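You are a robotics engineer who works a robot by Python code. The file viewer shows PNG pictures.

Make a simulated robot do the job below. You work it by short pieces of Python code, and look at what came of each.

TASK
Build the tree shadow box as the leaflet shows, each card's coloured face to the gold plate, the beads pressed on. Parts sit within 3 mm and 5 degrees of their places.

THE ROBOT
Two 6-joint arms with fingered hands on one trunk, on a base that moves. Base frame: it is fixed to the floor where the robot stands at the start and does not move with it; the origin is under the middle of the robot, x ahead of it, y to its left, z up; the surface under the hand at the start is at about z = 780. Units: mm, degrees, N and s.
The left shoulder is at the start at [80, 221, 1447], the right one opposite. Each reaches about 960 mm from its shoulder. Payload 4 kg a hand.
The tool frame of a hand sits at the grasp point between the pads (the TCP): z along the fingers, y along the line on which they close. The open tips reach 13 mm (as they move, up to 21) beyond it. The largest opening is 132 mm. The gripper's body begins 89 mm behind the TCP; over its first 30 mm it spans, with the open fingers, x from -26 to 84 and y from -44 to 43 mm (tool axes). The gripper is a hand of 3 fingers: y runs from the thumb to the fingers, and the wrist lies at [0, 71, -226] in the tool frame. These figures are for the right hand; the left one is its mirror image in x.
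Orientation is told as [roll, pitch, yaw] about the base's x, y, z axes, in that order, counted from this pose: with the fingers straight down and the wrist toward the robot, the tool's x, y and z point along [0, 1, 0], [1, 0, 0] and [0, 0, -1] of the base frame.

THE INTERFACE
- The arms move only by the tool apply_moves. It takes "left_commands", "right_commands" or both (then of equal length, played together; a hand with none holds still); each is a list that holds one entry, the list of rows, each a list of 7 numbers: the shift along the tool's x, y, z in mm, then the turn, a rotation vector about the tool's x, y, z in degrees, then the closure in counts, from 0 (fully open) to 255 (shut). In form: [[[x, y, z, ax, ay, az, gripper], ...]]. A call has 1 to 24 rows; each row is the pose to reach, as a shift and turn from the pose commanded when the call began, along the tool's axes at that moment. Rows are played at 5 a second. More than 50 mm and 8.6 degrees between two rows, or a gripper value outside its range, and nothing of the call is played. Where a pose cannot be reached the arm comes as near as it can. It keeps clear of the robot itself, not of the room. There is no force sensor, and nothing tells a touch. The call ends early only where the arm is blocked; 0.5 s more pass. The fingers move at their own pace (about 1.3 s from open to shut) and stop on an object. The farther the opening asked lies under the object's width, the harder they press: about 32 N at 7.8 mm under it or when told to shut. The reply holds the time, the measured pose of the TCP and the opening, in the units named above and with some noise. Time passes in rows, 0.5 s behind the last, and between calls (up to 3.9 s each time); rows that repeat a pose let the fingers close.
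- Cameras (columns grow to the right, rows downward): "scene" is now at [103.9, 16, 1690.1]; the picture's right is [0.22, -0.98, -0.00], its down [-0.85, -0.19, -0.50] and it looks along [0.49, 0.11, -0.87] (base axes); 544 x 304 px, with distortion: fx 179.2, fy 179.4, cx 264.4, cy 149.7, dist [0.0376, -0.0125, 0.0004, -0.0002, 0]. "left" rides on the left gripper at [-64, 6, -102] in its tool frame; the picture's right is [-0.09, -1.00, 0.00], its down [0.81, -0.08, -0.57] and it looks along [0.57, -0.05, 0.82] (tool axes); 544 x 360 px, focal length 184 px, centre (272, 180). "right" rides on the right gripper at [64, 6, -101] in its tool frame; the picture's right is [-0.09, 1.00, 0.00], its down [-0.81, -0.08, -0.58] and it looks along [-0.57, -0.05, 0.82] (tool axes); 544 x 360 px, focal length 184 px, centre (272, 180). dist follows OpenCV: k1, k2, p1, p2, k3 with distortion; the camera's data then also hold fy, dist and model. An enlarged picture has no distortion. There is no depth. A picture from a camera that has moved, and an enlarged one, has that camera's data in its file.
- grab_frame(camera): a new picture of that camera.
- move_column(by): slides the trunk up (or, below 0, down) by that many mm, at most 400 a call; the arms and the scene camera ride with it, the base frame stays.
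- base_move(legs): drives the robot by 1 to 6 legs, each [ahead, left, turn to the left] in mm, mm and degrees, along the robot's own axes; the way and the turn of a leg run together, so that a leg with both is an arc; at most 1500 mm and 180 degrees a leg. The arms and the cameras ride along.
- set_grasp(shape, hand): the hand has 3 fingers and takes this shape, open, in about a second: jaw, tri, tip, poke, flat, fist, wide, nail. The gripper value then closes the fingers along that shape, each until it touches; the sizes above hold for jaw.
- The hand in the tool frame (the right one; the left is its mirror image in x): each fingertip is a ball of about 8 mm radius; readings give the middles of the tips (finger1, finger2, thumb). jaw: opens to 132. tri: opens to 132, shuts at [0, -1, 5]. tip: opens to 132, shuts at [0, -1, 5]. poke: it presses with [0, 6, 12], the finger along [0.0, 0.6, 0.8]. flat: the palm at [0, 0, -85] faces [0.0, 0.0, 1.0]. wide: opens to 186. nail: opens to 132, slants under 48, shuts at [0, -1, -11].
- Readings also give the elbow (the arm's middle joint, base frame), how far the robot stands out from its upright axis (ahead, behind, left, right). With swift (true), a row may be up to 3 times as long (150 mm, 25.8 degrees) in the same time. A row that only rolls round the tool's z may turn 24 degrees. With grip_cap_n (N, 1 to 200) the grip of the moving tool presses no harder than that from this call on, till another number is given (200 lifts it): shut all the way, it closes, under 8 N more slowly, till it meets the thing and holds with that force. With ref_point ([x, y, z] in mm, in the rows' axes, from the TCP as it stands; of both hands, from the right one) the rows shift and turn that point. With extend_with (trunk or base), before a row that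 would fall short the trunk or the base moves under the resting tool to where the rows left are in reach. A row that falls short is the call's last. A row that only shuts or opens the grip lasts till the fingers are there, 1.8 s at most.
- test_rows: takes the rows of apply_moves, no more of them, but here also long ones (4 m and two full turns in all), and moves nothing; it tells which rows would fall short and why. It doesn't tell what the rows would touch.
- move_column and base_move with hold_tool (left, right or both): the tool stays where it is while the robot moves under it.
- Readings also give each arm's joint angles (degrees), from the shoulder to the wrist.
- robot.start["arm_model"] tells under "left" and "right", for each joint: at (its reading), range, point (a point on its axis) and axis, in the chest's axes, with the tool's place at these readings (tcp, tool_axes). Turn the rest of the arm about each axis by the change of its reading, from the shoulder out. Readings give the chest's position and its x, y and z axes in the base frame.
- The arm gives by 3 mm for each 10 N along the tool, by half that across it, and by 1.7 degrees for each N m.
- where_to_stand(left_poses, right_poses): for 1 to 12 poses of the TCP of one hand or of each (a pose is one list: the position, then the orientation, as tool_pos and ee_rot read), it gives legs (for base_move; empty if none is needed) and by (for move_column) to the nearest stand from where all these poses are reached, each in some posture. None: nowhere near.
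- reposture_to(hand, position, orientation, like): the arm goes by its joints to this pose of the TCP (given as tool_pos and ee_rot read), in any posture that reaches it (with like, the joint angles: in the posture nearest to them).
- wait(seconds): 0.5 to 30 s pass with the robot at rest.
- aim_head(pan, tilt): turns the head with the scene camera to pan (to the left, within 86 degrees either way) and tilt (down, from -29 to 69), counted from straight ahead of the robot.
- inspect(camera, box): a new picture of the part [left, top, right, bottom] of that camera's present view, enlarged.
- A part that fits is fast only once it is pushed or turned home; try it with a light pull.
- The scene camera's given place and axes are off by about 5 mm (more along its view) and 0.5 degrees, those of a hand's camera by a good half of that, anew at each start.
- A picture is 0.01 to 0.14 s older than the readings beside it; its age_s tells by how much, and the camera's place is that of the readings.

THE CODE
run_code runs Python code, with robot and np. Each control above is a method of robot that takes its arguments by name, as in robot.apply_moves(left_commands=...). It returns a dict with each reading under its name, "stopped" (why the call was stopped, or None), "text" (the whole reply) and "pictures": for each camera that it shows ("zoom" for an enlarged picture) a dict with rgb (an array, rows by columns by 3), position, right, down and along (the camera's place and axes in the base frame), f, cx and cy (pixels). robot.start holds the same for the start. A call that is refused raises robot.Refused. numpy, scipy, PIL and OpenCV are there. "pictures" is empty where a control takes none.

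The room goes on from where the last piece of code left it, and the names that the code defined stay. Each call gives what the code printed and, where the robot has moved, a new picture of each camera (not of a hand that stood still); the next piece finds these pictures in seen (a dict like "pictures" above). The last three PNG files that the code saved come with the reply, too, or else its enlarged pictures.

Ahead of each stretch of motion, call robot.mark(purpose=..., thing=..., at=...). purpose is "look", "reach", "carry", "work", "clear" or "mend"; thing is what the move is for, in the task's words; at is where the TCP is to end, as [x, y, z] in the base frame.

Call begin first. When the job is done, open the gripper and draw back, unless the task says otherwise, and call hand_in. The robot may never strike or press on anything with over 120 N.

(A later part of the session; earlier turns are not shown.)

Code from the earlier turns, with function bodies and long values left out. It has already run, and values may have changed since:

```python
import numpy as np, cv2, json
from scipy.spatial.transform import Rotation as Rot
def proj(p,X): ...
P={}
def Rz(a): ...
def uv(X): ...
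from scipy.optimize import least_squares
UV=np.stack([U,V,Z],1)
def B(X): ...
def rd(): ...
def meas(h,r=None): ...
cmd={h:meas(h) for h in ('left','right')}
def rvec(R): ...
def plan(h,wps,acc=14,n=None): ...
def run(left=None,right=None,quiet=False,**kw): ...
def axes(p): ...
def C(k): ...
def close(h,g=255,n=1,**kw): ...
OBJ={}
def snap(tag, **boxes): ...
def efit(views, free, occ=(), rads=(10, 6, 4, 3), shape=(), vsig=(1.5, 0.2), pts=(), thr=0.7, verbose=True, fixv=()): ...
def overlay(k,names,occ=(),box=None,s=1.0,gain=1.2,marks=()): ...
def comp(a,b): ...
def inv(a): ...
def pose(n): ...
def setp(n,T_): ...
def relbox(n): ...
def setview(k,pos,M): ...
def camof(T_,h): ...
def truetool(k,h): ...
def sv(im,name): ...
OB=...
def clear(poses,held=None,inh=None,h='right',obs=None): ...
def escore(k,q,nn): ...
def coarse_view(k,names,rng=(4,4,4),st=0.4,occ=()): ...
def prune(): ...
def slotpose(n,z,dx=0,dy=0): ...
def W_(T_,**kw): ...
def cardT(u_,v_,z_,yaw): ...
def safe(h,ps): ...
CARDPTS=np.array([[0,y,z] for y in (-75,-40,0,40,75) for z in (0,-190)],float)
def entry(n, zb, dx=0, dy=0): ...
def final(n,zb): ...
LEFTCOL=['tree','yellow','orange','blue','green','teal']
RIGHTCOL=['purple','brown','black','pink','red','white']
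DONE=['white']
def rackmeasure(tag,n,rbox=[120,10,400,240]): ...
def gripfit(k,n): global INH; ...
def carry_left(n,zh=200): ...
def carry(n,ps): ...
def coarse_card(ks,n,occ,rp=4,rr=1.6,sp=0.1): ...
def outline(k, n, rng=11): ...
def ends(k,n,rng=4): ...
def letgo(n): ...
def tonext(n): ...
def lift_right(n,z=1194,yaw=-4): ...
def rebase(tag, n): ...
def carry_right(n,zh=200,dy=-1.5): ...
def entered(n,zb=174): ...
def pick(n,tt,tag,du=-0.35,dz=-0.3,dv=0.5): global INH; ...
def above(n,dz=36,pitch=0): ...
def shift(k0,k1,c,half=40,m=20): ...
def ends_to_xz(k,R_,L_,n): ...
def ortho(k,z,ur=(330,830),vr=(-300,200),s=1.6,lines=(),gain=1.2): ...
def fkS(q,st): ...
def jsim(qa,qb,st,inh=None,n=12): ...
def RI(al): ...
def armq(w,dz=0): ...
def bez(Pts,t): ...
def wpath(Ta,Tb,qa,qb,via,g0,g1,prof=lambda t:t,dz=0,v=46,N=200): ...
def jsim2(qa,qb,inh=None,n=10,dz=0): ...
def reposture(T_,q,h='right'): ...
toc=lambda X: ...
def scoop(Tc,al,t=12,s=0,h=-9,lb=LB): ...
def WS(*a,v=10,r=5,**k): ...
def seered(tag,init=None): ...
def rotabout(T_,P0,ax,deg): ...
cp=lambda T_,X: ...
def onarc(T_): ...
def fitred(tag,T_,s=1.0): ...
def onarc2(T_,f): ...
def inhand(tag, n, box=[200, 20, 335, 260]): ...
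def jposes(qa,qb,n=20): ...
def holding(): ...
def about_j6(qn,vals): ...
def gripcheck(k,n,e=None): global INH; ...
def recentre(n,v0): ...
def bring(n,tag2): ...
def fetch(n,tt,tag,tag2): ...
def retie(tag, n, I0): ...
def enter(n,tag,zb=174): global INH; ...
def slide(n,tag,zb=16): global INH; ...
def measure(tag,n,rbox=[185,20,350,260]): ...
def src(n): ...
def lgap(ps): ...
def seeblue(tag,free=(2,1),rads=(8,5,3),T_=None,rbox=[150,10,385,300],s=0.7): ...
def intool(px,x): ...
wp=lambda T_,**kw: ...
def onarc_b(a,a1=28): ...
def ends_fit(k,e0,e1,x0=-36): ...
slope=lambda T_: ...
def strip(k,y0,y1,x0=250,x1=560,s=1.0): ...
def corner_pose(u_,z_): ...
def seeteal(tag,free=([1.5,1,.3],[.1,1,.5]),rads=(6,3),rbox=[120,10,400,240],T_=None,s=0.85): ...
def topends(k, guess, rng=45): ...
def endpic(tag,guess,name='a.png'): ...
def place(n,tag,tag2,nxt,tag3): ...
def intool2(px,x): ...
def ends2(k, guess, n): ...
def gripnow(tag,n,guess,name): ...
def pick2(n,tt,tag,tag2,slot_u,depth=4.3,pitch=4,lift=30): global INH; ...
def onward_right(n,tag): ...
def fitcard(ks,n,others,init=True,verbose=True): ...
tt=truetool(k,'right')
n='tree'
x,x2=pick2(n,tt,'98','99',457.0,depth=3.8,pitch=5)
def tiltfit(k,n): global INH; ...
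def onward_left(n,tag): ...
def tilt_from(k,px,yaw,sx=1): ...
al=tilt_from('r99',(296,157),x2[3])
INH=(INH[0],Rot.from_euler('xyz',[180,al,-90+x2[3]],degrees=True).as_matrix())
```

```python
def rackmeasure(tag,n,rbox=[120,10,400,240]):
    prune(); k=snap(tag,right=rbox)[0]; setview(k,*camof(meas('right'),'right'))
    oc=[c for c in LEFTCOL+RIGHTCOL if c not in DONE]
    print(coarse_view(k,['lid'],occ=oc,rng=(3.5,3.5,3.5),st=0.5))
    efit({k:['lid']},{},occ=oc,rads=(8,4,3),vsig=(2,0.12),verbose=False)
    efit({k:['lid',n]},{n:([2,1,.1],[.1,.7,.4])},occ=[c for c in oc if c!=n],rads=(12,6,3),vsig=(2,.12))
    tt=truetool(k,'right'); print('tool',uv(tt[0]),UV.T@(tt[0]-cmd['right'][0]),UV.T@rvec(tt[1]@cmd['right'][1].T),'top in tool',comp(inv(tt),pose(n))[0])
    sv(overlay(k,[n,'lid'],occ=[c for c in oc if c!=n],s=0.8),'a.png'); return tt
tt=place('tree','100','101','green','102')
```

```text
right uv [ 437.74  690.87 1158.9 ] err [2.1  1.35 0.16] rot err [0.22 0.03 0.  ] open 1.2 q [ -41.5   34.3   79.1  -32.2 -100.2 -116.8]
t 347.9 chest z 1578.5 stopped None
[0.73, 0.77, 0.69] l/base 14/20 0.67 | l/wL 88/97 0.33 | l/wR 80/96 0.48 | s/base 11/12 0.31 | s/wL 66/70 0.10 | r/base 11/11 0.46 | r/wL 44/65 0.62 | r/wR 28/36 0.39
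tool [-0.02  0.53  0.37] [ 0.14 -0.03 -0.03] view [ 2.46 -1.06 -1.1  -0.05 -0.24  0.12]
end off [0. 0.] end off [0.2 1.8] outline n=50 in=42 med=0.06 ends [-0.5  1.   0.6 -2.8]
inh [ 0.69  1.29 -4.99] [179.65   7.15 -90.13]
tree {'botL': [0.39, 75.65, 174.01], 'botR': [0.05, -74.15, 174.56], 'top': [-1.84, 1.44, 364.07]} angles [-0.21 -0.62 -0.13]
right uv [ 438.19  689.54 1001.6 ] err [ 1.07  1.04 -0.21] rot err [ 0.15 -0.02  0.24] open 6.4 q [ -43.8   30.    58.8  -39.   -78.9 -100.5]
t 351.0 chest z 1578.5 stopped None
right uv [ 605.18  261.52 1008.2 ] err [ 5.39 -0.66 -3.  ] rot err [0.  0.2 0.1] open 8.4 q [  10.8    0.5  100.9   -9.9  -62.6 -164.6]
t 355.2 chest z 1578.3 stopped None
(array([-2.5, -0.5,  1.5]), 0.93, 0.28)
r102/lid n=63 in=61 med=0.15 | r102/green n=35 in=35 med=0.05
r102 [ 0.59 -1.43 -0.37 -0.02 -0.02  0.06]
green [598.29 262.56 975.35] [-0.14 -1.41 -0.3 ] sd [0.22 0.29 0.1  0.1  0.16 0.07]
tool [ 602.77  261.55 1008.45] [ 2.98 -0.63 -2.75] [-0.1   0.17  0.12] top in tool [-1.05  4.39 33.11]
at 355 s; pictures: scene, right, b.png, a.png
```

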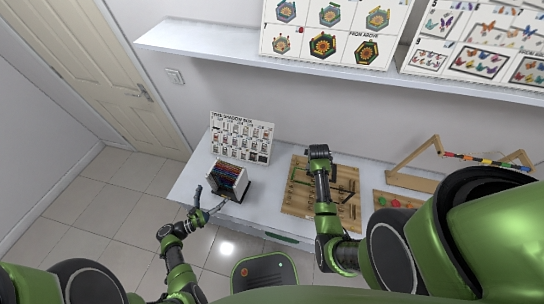

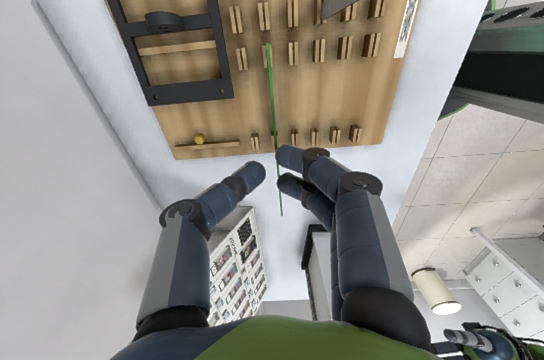

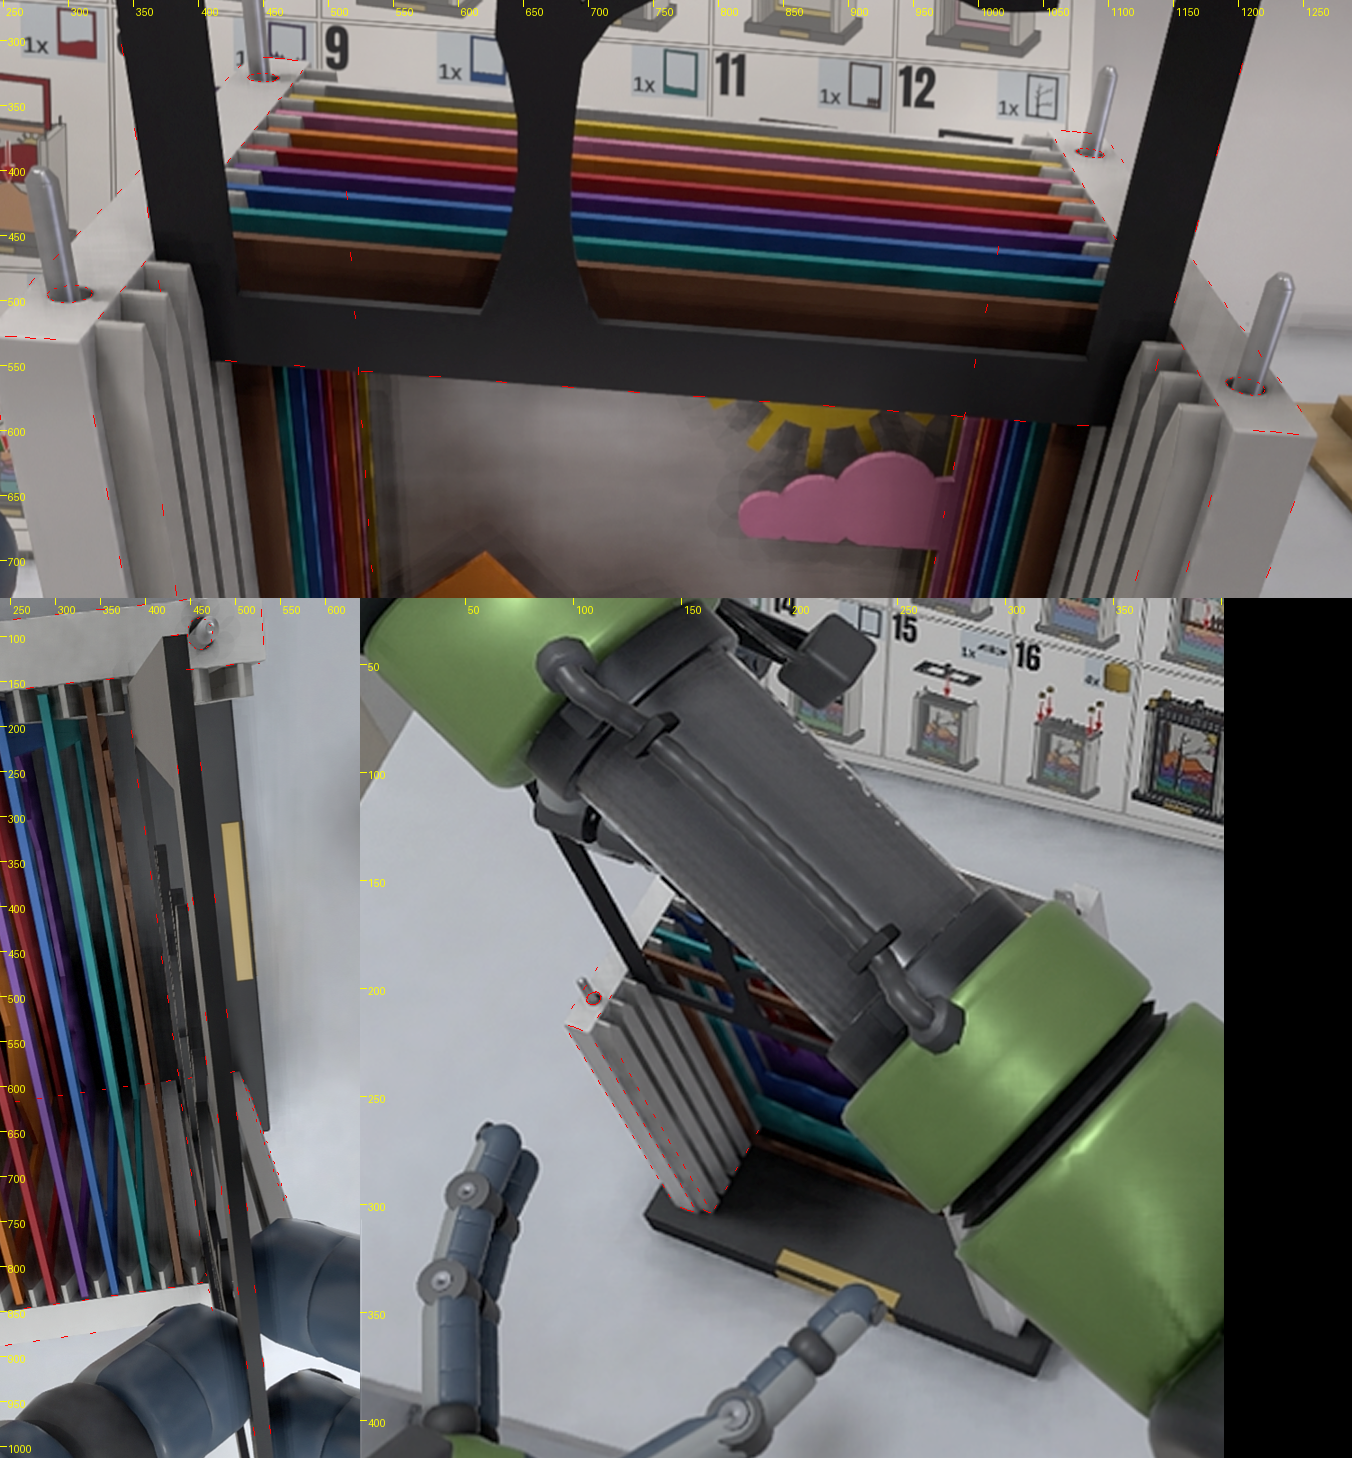

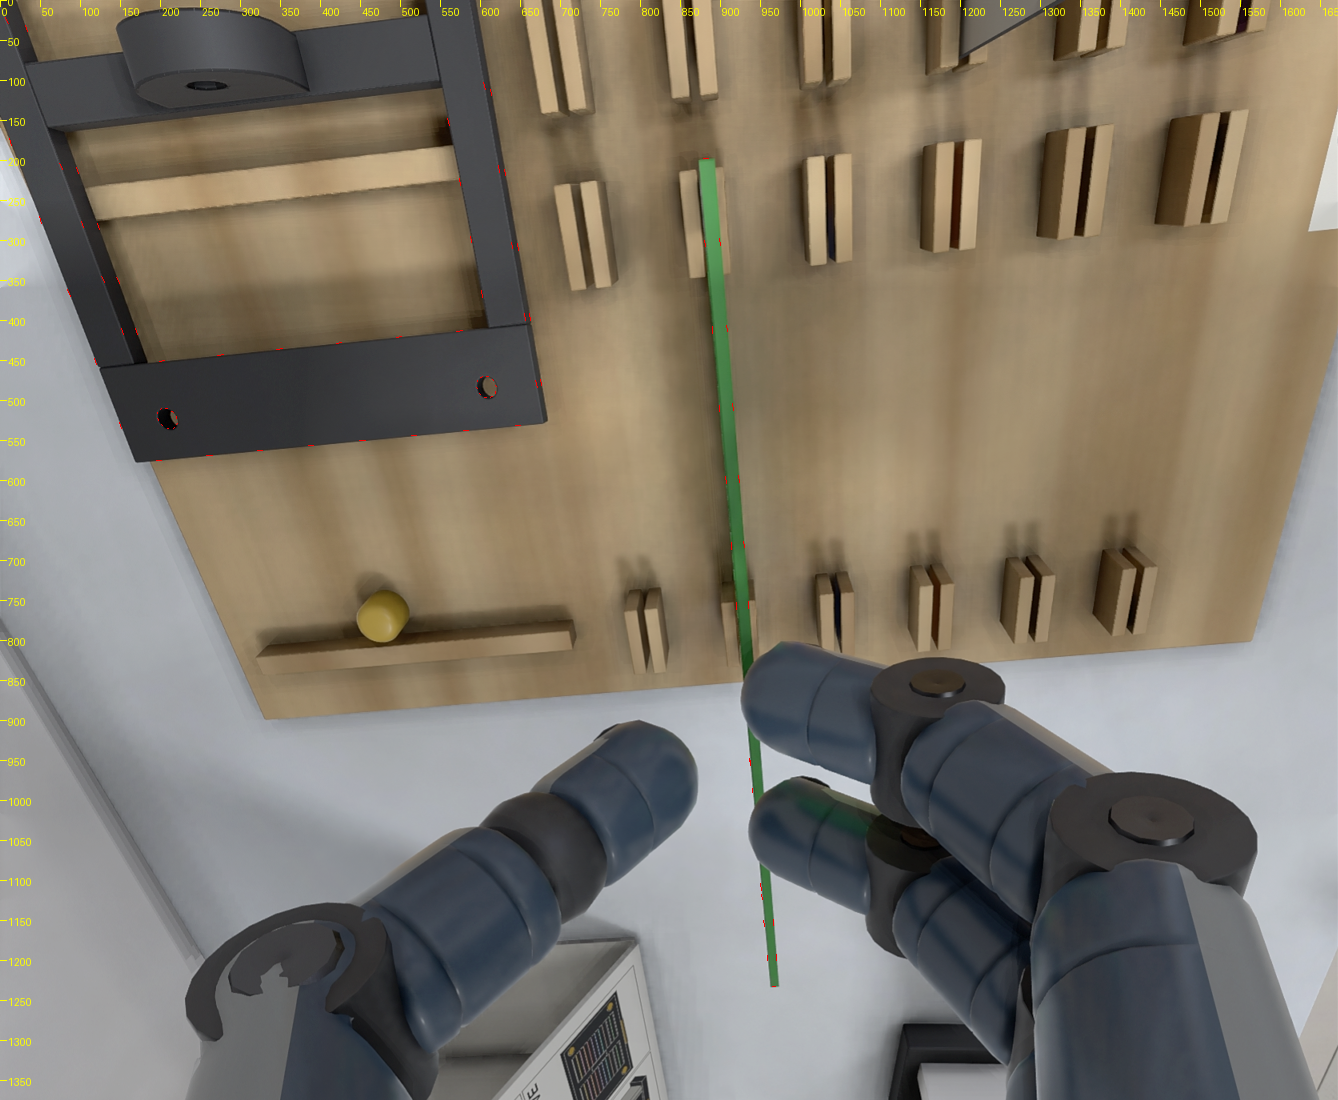

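```python
n='green'; x,x2=pick2(n,tt,'103','104',601.0,depth=3.6,pitch=5)
sv(overlay('r104',[n],box=(200,0,500,500),s=2),'c.png')
```

```text
right uv [600.61 263.23 972.3 ] err [1.23 0.68 0.74] rot err [ 0.4  -0.    0.07] open 1.9 q [  11.2    2.6   93.2   -8.5  -61.7 -164.7]
t 357.9 chest z 1578.3 stopped None
103 ends [343.3 101.1] [ 478.2 1346.9] grip [ 0.61  1.11 -3.84  0.  ] gap 13.4
right uv [ 602.17  265.18 1001.  ] err [ 0.97  2.63 -0.55] rot err [ 0.4  -0.    0.06] open 0.8 q [  11.5    3.7   97.    -7.5  -67.6 -165.8]
t 359.5 chest z 1578.3 stopped None
104 ends [351.9 102.1] [ 473.3 1340.9] grip [ 0.56  1.04 -2.7   0.48] gap 13.4
at 360 s; pictures: scene, right, a.png, b.png, c.png
```

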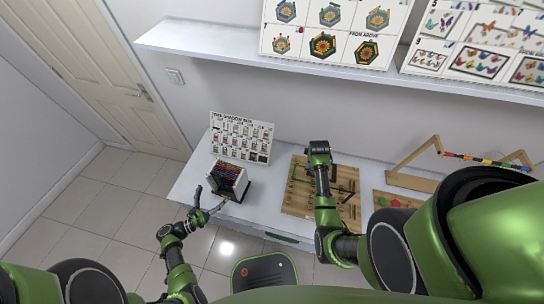

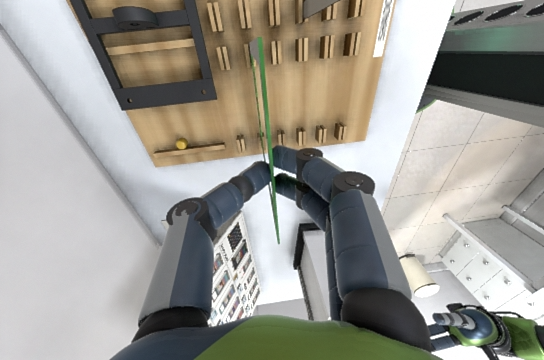

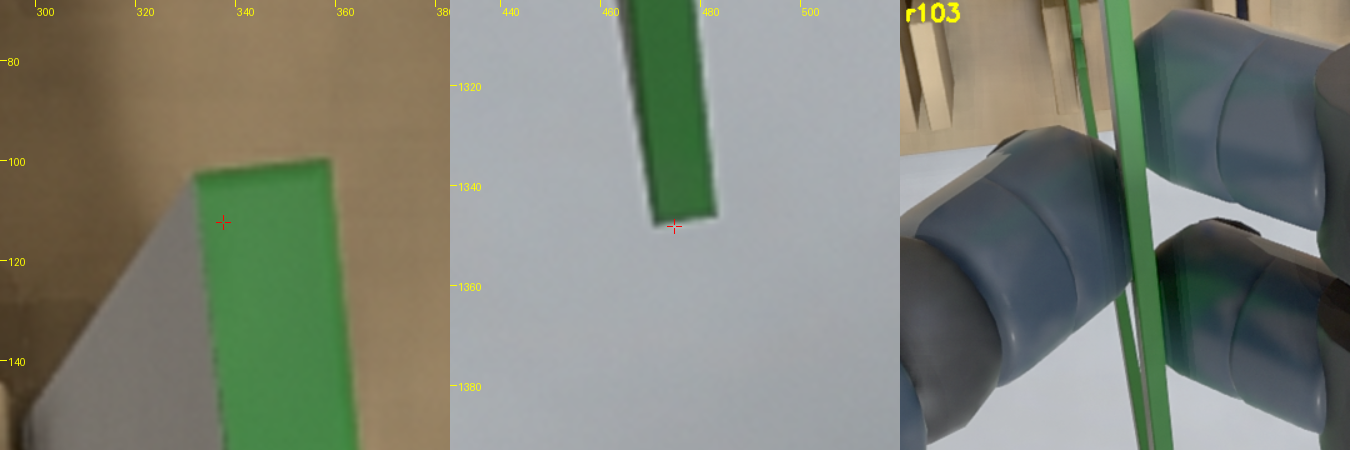

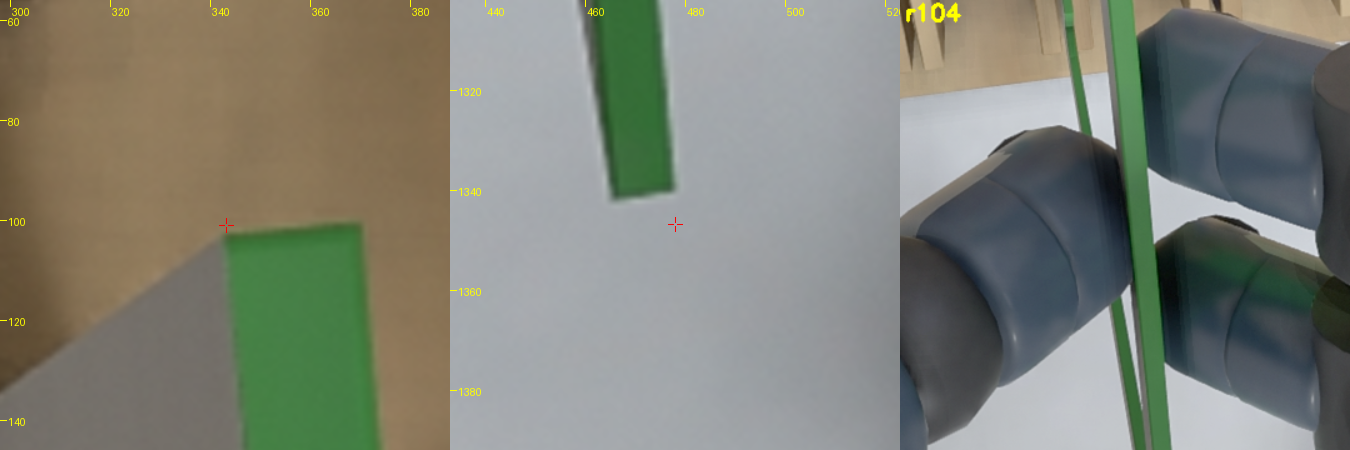

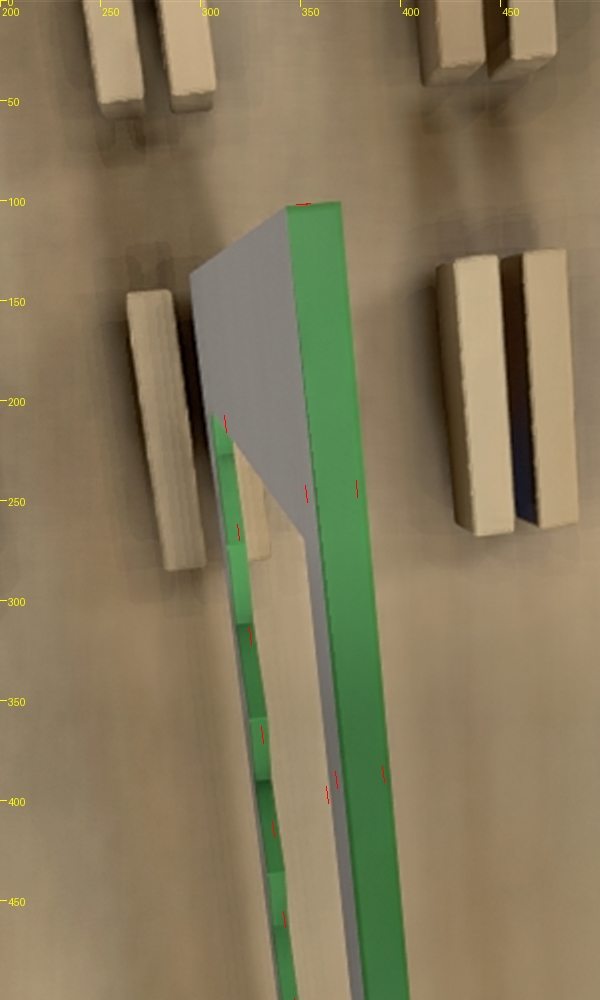

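```python
def fit3(k,e0,e1,cb,sx=1):
    c=dict(C(k)); Tt=P[k]['cmd']['right']; pos,M=camof(Tt,'right'); c['position']=pos; c['right'],c['down'],c['along']=M.T
    def I_(x): return x[:3],Rot.from_euler('xyz',[180+x[3],x[4],-90+x[5]],degrees=True).as_matrix()
    def f(x):
        T_=comp(Tt,I_(x)); return (proj(c,np.array([cp(T_,(0,-74.9,0)),cp(T_,(0,74.9,0)),cp(T_,(sx,-74.9,-186.8))]))-np.array([e0,e1,cb])).ravel()
    x=least_squares(f,[0,1,-4,0,6,0]).x; return x,I_(x)
print(fit3('r103',(345.5,101),(477,1347),(299,150))[0]); xg,Ig=fit3('r104',(356.5,101.5),(472,1340.5),(295,136)); print(xg)
print('tree',fit3('r99',(342.7,97.8),(481.5,1353.3),(296,157))[0]); print(rd()['right_fingertips'])
```

```text
[ 0.53  1.16 -4.64 -0.67  6.44  0.1 ]
[ 0.42  1.2  -4.31 -1.37  6.82  0.6 ]
tree [ 0.71  1.4  -5.42 -0.3   6.63 -0.17]
[[12.3, 6.4, 4.1], [-12.5, 7.1, 5.2], [-0.1, -6.7, 3.4]]
at 360 s; pictures: none, as the robot has not moved
```

```python
INH=Ig; setp(n,comp(cmd['right'],INH)); ks=onward_left(n,'105')
```

```text
{'shelf': (101, 8), 'leaf': (131, 7), 'rodR': (2, 18), 'lefthand': (93, 18)}
right uv [ 426.94  688.71 1186.3 ] err [-0.36 -0.7   0.77] rot err [ 0.34 -0.04  0.3 ] open 1.2 q [ -42.1   33.9   84.9  -31.8 -103.5 -119. ]
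t 364.8 chest z 1579.1 stopped None
gap 13.350000000000001
[0.6, 0.79, 0.67] l/base 10/19 1.00 | l/wL 68/76 0.36 | l/wR 65/77 0.34 | s/base 11/11 0.27 | s/wL 61/69 0.12 | r/base 11/21 0.97 | r/wL 52/63 0.57 | r/wR 28/35 0.50
tool [-2.3  -1.66  2.29] [0.49 0.11 0.25] view [ 0.67 -2.37 -1.11 -0.18  0.04  0.17]
end off [0.2 2.1] end off [ -1.4 -15. ] outline n=52 in=44 med=0.39 ends [  0.6  -0.8 -11.2   9.7]
inh [ 0.42  0.31 -4.19] [179.95   6.13 -88.6 ]
green {'botL': [-3.35, 78.58, 204.38], 'botR': [-4.81, -71.15, 199.94], 'top': [-1.2, -1.94, 391.86]} angles [ 1.7   0.88 -0.53]
at 365 s; pictures: scene, right, a.png
```

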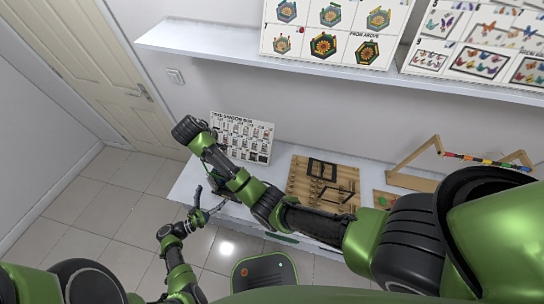

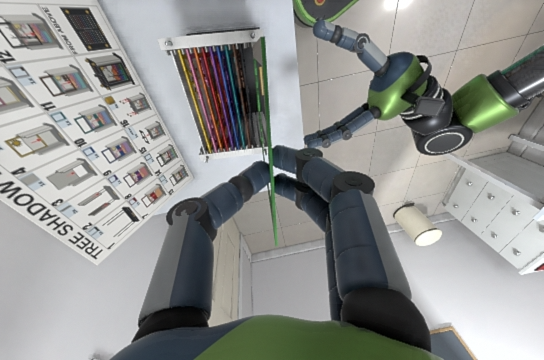

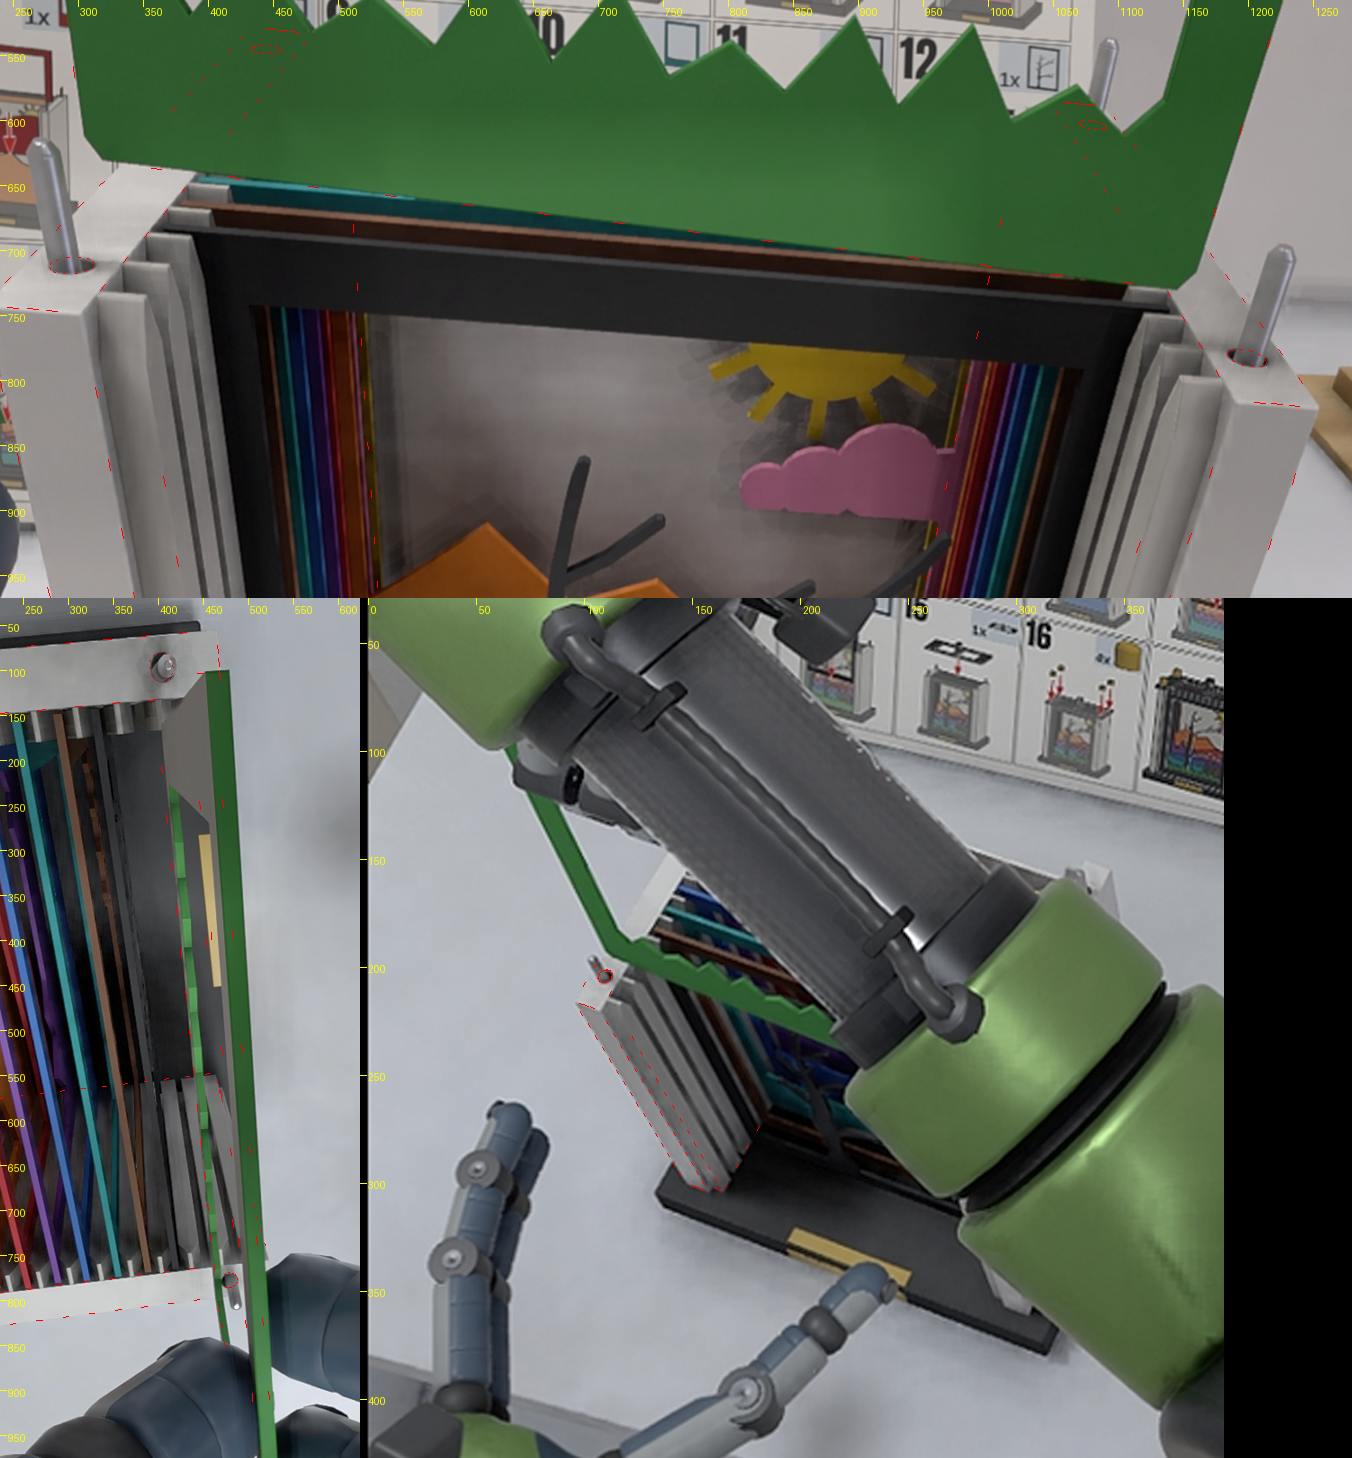

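```python
print(rd()['right_fingertips'])
sv(np.hstack([np.vstack([strip(k,60,260,260,460,1.5),strip(k,720,1100,330,530,1.5),strip(k,1280,1380,380,580,1.5)]) for k in ('r103','r104','r105')]),'a.png')
```

```text
[[12.3, 6.4, 4.1], [-11.9, 6.9, 3.5], [-0.1, -6.7, 3.4]]
at 365 s; pictures: a.png
```

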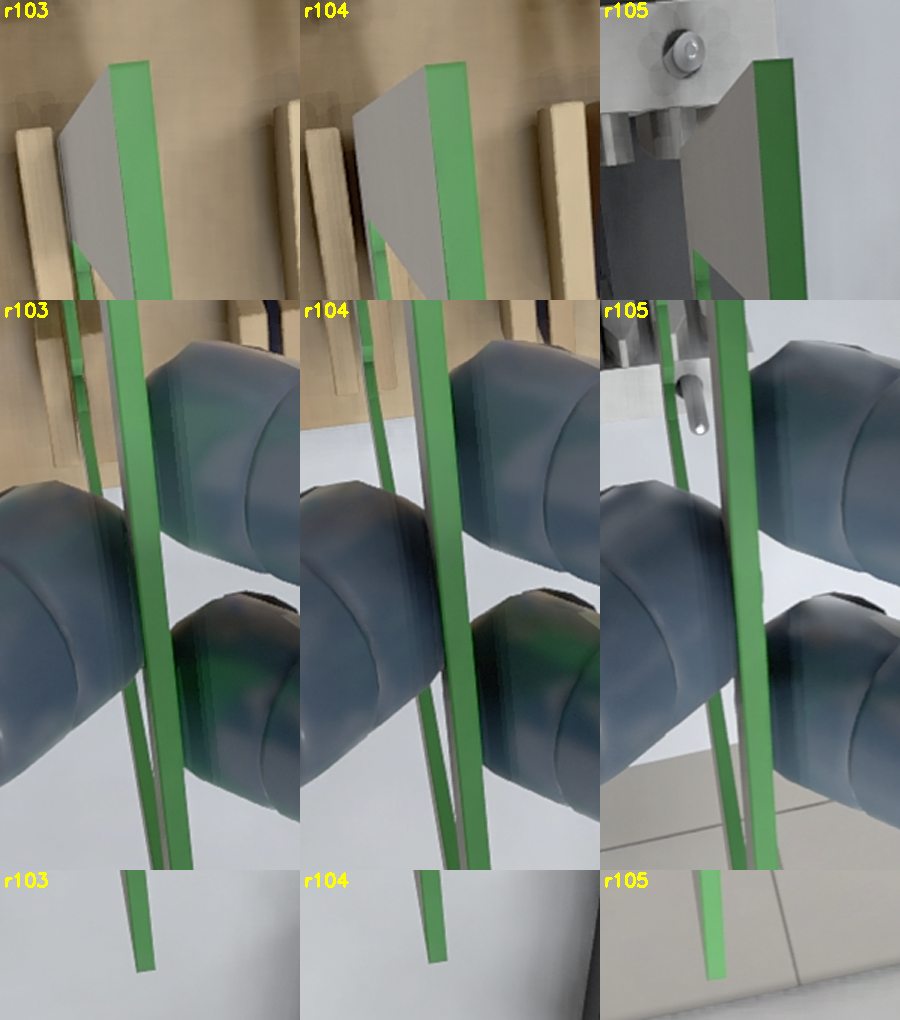

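```python
c=P['r105']; ox=c['cx']-430.4; oy=c['cy']-957.1; o=np.array([ox,oy])
xg,Ig=fit3('r105',np.array([375.3,100])+o,np.array([457.3,1352])+o,np.array([314,158])+o); print(xg); INH=Ig
fitcard(['l105','s105','r105'],n,[])
def enter(n,tag,zb=174):
    global INH
    I0=INH; tt=truetool('r'+tag,'right'); I1=comp(inv(tt),pose(n)); INH=(np.array([I0[0][0],I1[0][1],I0[0][2]]),I1[1]); cmd['right']=comp(pose(n),inv(INH))
    o=OBJ[n]; z0=(comp(inv(pose('base')),(o['p']+o['R']@np.array([0,0,-o['shape']['H']]),o['R'])))[0][2]
    big=np.abs(relbox(n)[1]).max()>1.0; f=(lambda z:final(n,z)) if big else (lambda z:entry(n,z))
    ps=plan('right',[W_(f(max(z0-4,195)),v=6,r=2.5),W_(f(zb),v=6)],acc=5); safe('right',ps); run(right=ps)
enter(n,'105'); measure('106',n); print(entered(n),rd()['right_fingertips'])
```

```text
[ 0.49  0.71 -4.43  0.03  6.22  2.13]
end off [-0.  -0.7] end off [0.  0.5] outline n=52 in=43 med=0.60 ends [-0.1  1.6  1.  -1.1]
inh [ 0.46  0.77 -4.13] [-179.83    6.28  -87.93]
green {'botL': [-2.46, 78.98, 204.56], 'botR': [-5.65, -70.71, 199.78], 'top': [-1.67, -1.98, 391.86]} angles [ 1.83  0.76 -1.2 ]
right uv [ 428.58  690.37 1160.3 ] err [1.7  0.94 0.85] rot err [-0.09 -0.37  0.05] open 1.2 q [ -42.5   33.5   80.6  -32.8 -100.1 -118.4]
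t 366.8 chest z 1579.1 stopped None
[0.73, 0.77, 0.65] l/base 14/20 0.69 | l/wL 87/96 0.32 | l/wR 80/94 0.52 | s/base 7/9 0.44 | s/wL 54/56 0.07 | r/base 11/11 0.38 | r/wL 39/51 0.44 | r/wR 17/29 0.61
tool [0.16 0.26 1.12] [-0.2  -0.53 -0.07] view [ 2.1  -1.41 -2.13 -0.08 -0.09  0.15]
end off [-0.1 -1.4] end off [0. 0.] outline n=52 in=44 med=0.43 ends [-0.4  1.1  0.7 -1.5]
inh [ 0.53  0.8  -4.11] [-179.76    5.88  -87.98]
green {'botL': [0.55, 74.96, 174.72], 'botR': [0.5, -74.84, 174.87], 'top': [0.03, 0.25, 364.6]} angles [-0.06 -0.15 -0.02]
True [[12.3, 6.4, 4.1], [-11.9, 6.9, 3.5], [-0.1, -6.7, 3.4]]
at 367 s; pictures: scene, right, a.png
```

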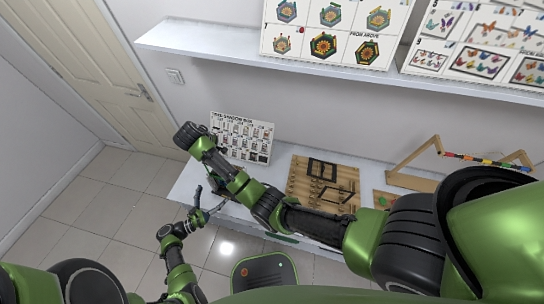

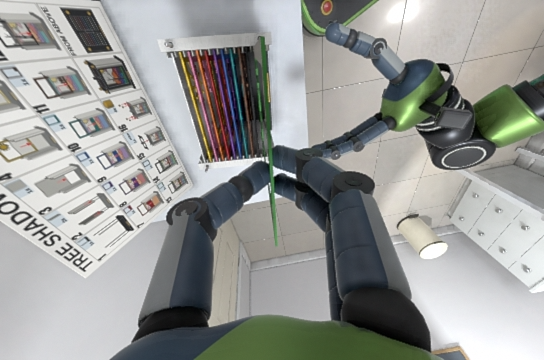

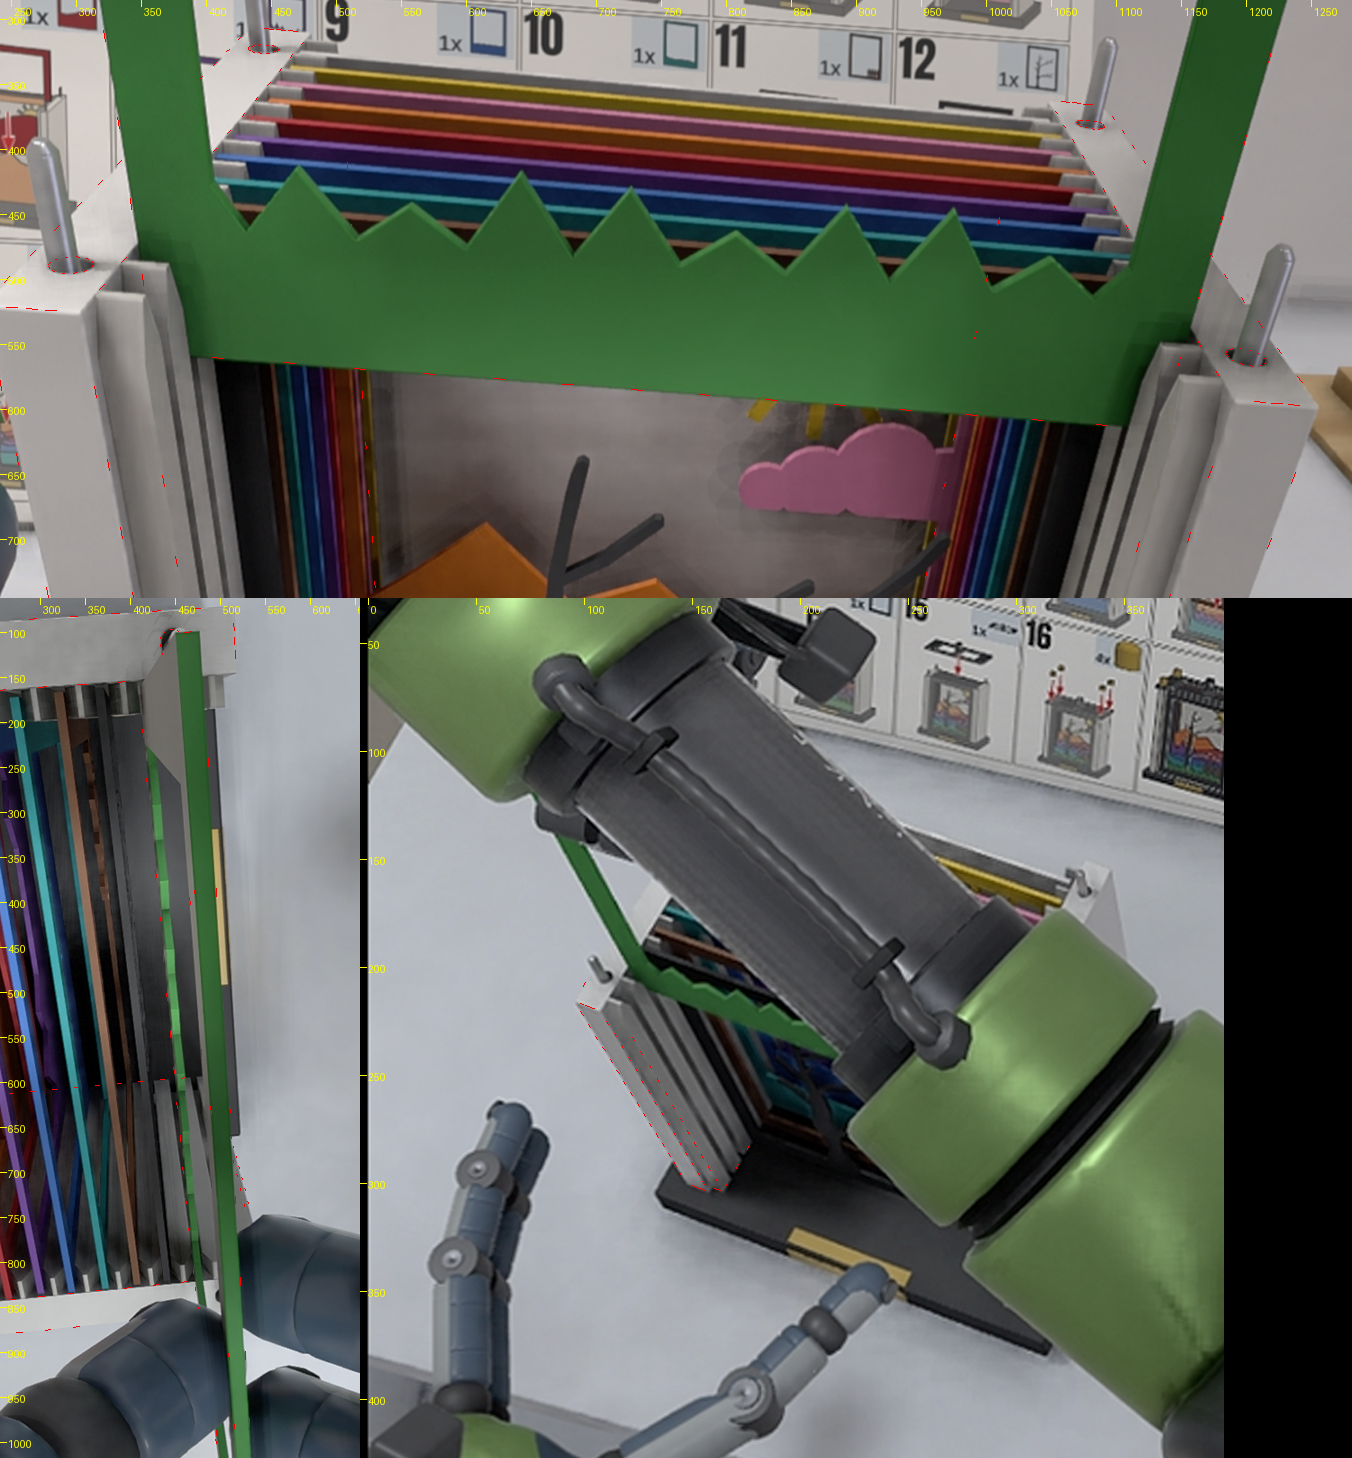

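```python
assert slide(n,'106',zb=17) is None
letgo(n); tonext('black'); tt=rackmeasure('107','black')
```

```text
right uv [ 426.84  689.51 1002.3 ] err [ 0.05  0.08 -0.17] rot err [-0.02  0.5   0.19] open 6.6 q [ -44.8   29.6   59.5  -38.6  -79.2 -102.1]
t 370.6 chest z 1579.1 stopped None
stand [ -4.8 173.5  24.8] None t 376.8
right uv [ 535.93   90.11 1016.4 ] err [ 0.79  3.62 -2.8 ] rot err [ 0.2   0.5  -0.19] open 6.0 q [   8.4   -9.6  112.7  -11.4  -65.2 -162.1]
t 376.8 chest z 1578.5 stopped None
(array([-2. , -1. ,  0.5]), 0.97, 0.44)
r107/lid n=130 in=126 med=0.17 | r107/black n=39 in=35 med=0.07
r107 [ 0.74 -1.58 -0.78 -0.   -0.03 -0.  ]
black [530.03  92.54 975.32] [ 0.02 -0.16 -0.29] sd [0.17 0.3  0.1  0.1  0.18 0.06]
tool [ 534.53   89.11 1016.61] [-0.61  2.62 -2.59] [ 0.21  0.55 -0.16] top in tool [-3.25  4.12 41.34]
at 377 s; pictures: scene, right, left, a.png
```

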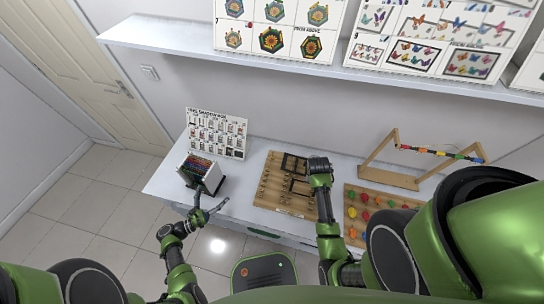

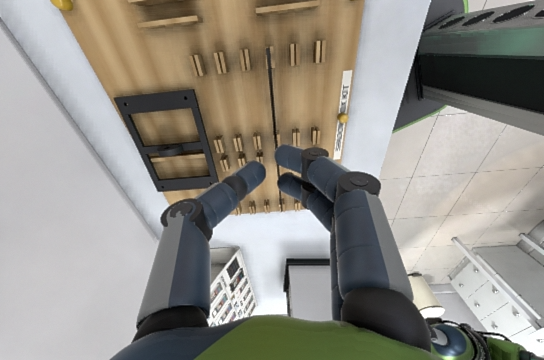

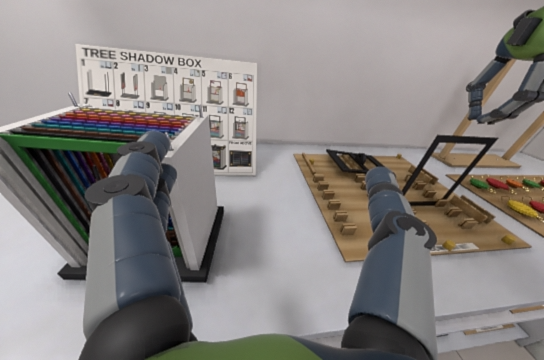

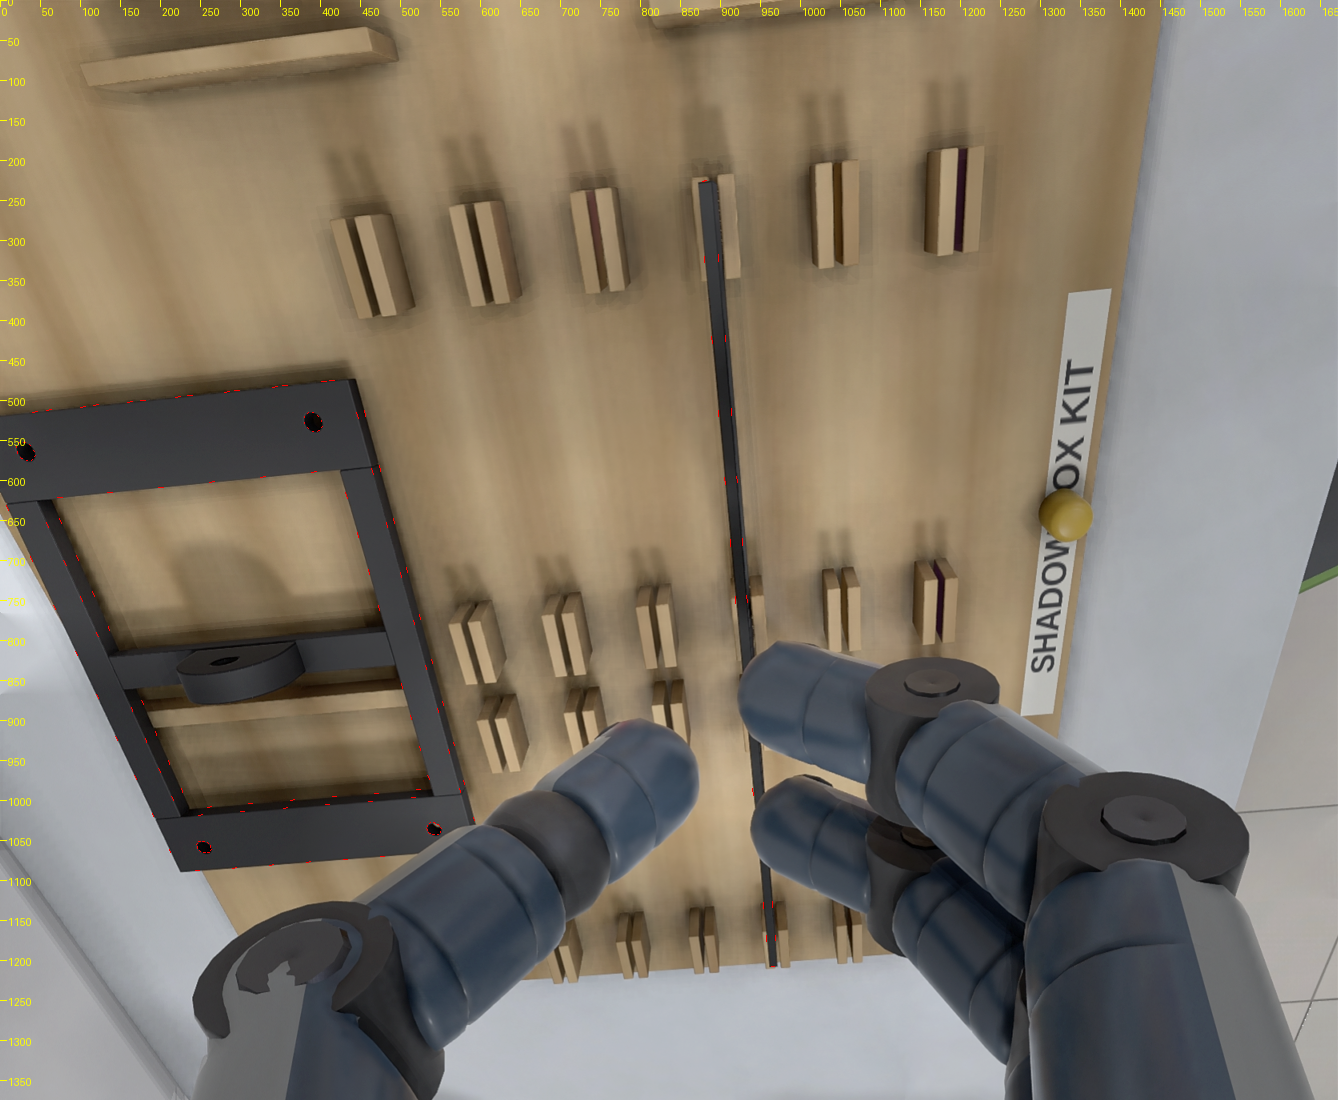

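```python
prune(); snap('107b',right=[20,0,400,240],scene=[240,130,370,235],left=[280,130,544,270]); c=C('r107'); setview('r107b',c['position'],axes(c))
def pick2(n,tt,tag,tag2,slot_u,depth=4.3,pitch=4,lift=30):
    global INH
    cmd['right']=tt; q=uv(OBJ[n]['p']); I0=(np.array([0,0.6,-depth]),RI(pitch))
    ug=q[0]+np.clip(slot_u-q[0],-0.8,0.8); Tg=comp(cardT(ug,q[1],975.2,-0.3),inv(I0))
    ps=plan('right',[dict(p=Tg[0]+[0,0,20],R=Tg[1],v=14,r=6),dict(p=Tg[0],v=8)],acc=7); safe('right',ps)
    run(right=ps,quiet=True); close('right',255)
    x=gripnow(tag,n,(np.array([0,0.6,-depth-.5]),RI(5)),'a.png'); assert abs(x[0])<5 and -depth-3<x[2]<-3 and abs(x[3])<2,'grip looks different'
    INH=(x[:3],Rot.from_euler('xyz',[180,6.2,-90+x[3]],degrees=True).as_matrix())
    T0_=comp(cmd['right'],INH); p=uv(T0_[0])
    robot.mark(purpose='carry',thing=n+' card',at=[float(v_) for v_ in comp(final(n,20),inv(INH))[0]])
    Tl=(B([p[0]+slot_u-ug,p[1],p[2]+lift]),UV@Rz(-0.3)); t_=comp(Tl,inv((INH[0],RI(6.2))))
    ps=plan('right',[dict(p=t_[0],R=t_[1],v=9)],acc=4); safe('right',ps); run(right=ps)
    x2=gripnow(tag2,n,INH,'b.png'); INH=(x2[:3],Rot.from_euler('xyz',[180,6.2,-90+x2[3]],degrees=True).as_matrix()); setp(n,comp(cmd['right'],INH)); return x,x2
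n='black'; x,x2=pick2(n,tt,'108','109',529.6,depth=5.0,pitch=5.5); sv(overlay('r109',[n],box=(200,0,500,500),s=2),'c.png'); print(rd()['right_fingertips'])
```

```text
right uv [531.18  96.12 969.6 ] err [ 1.47  3.58 -0.57] rot err [-0.1  -0.1  -0.19] open 0.0 q [   8.4   -7.6  103.8  -10.5  -63.1 -161.5]
t 379.5 chest z 1579.1 stopped None
108 ends [340.3  73. ] [ 481.6 1363.1] grip [ 1.98  1.48 -7.59 -0.09] gap 14.8
right uv [531.02  94.74 999.4 ] err [ 1.4   2.2  -0.76] rot err [-0.3  -0.2  -0.07] open 0.0 q [   8.5   -7.2  108.5   -9.9  -68.7 -162.7]
t 381.2 chest z 1579.1 stopped None
109 ends [343.9  72.6] [ 478.7 1363.2] grip [ 1.98  1.38 -7.58  0.17] gap 14.8
[[11.8, 6.9, 5.4], [-11.8, 7.0, 5.0], [-0.3, -7.8, 3.9]]
at 381 s; pictures: scene, right, a.png, b.png, c.png
```

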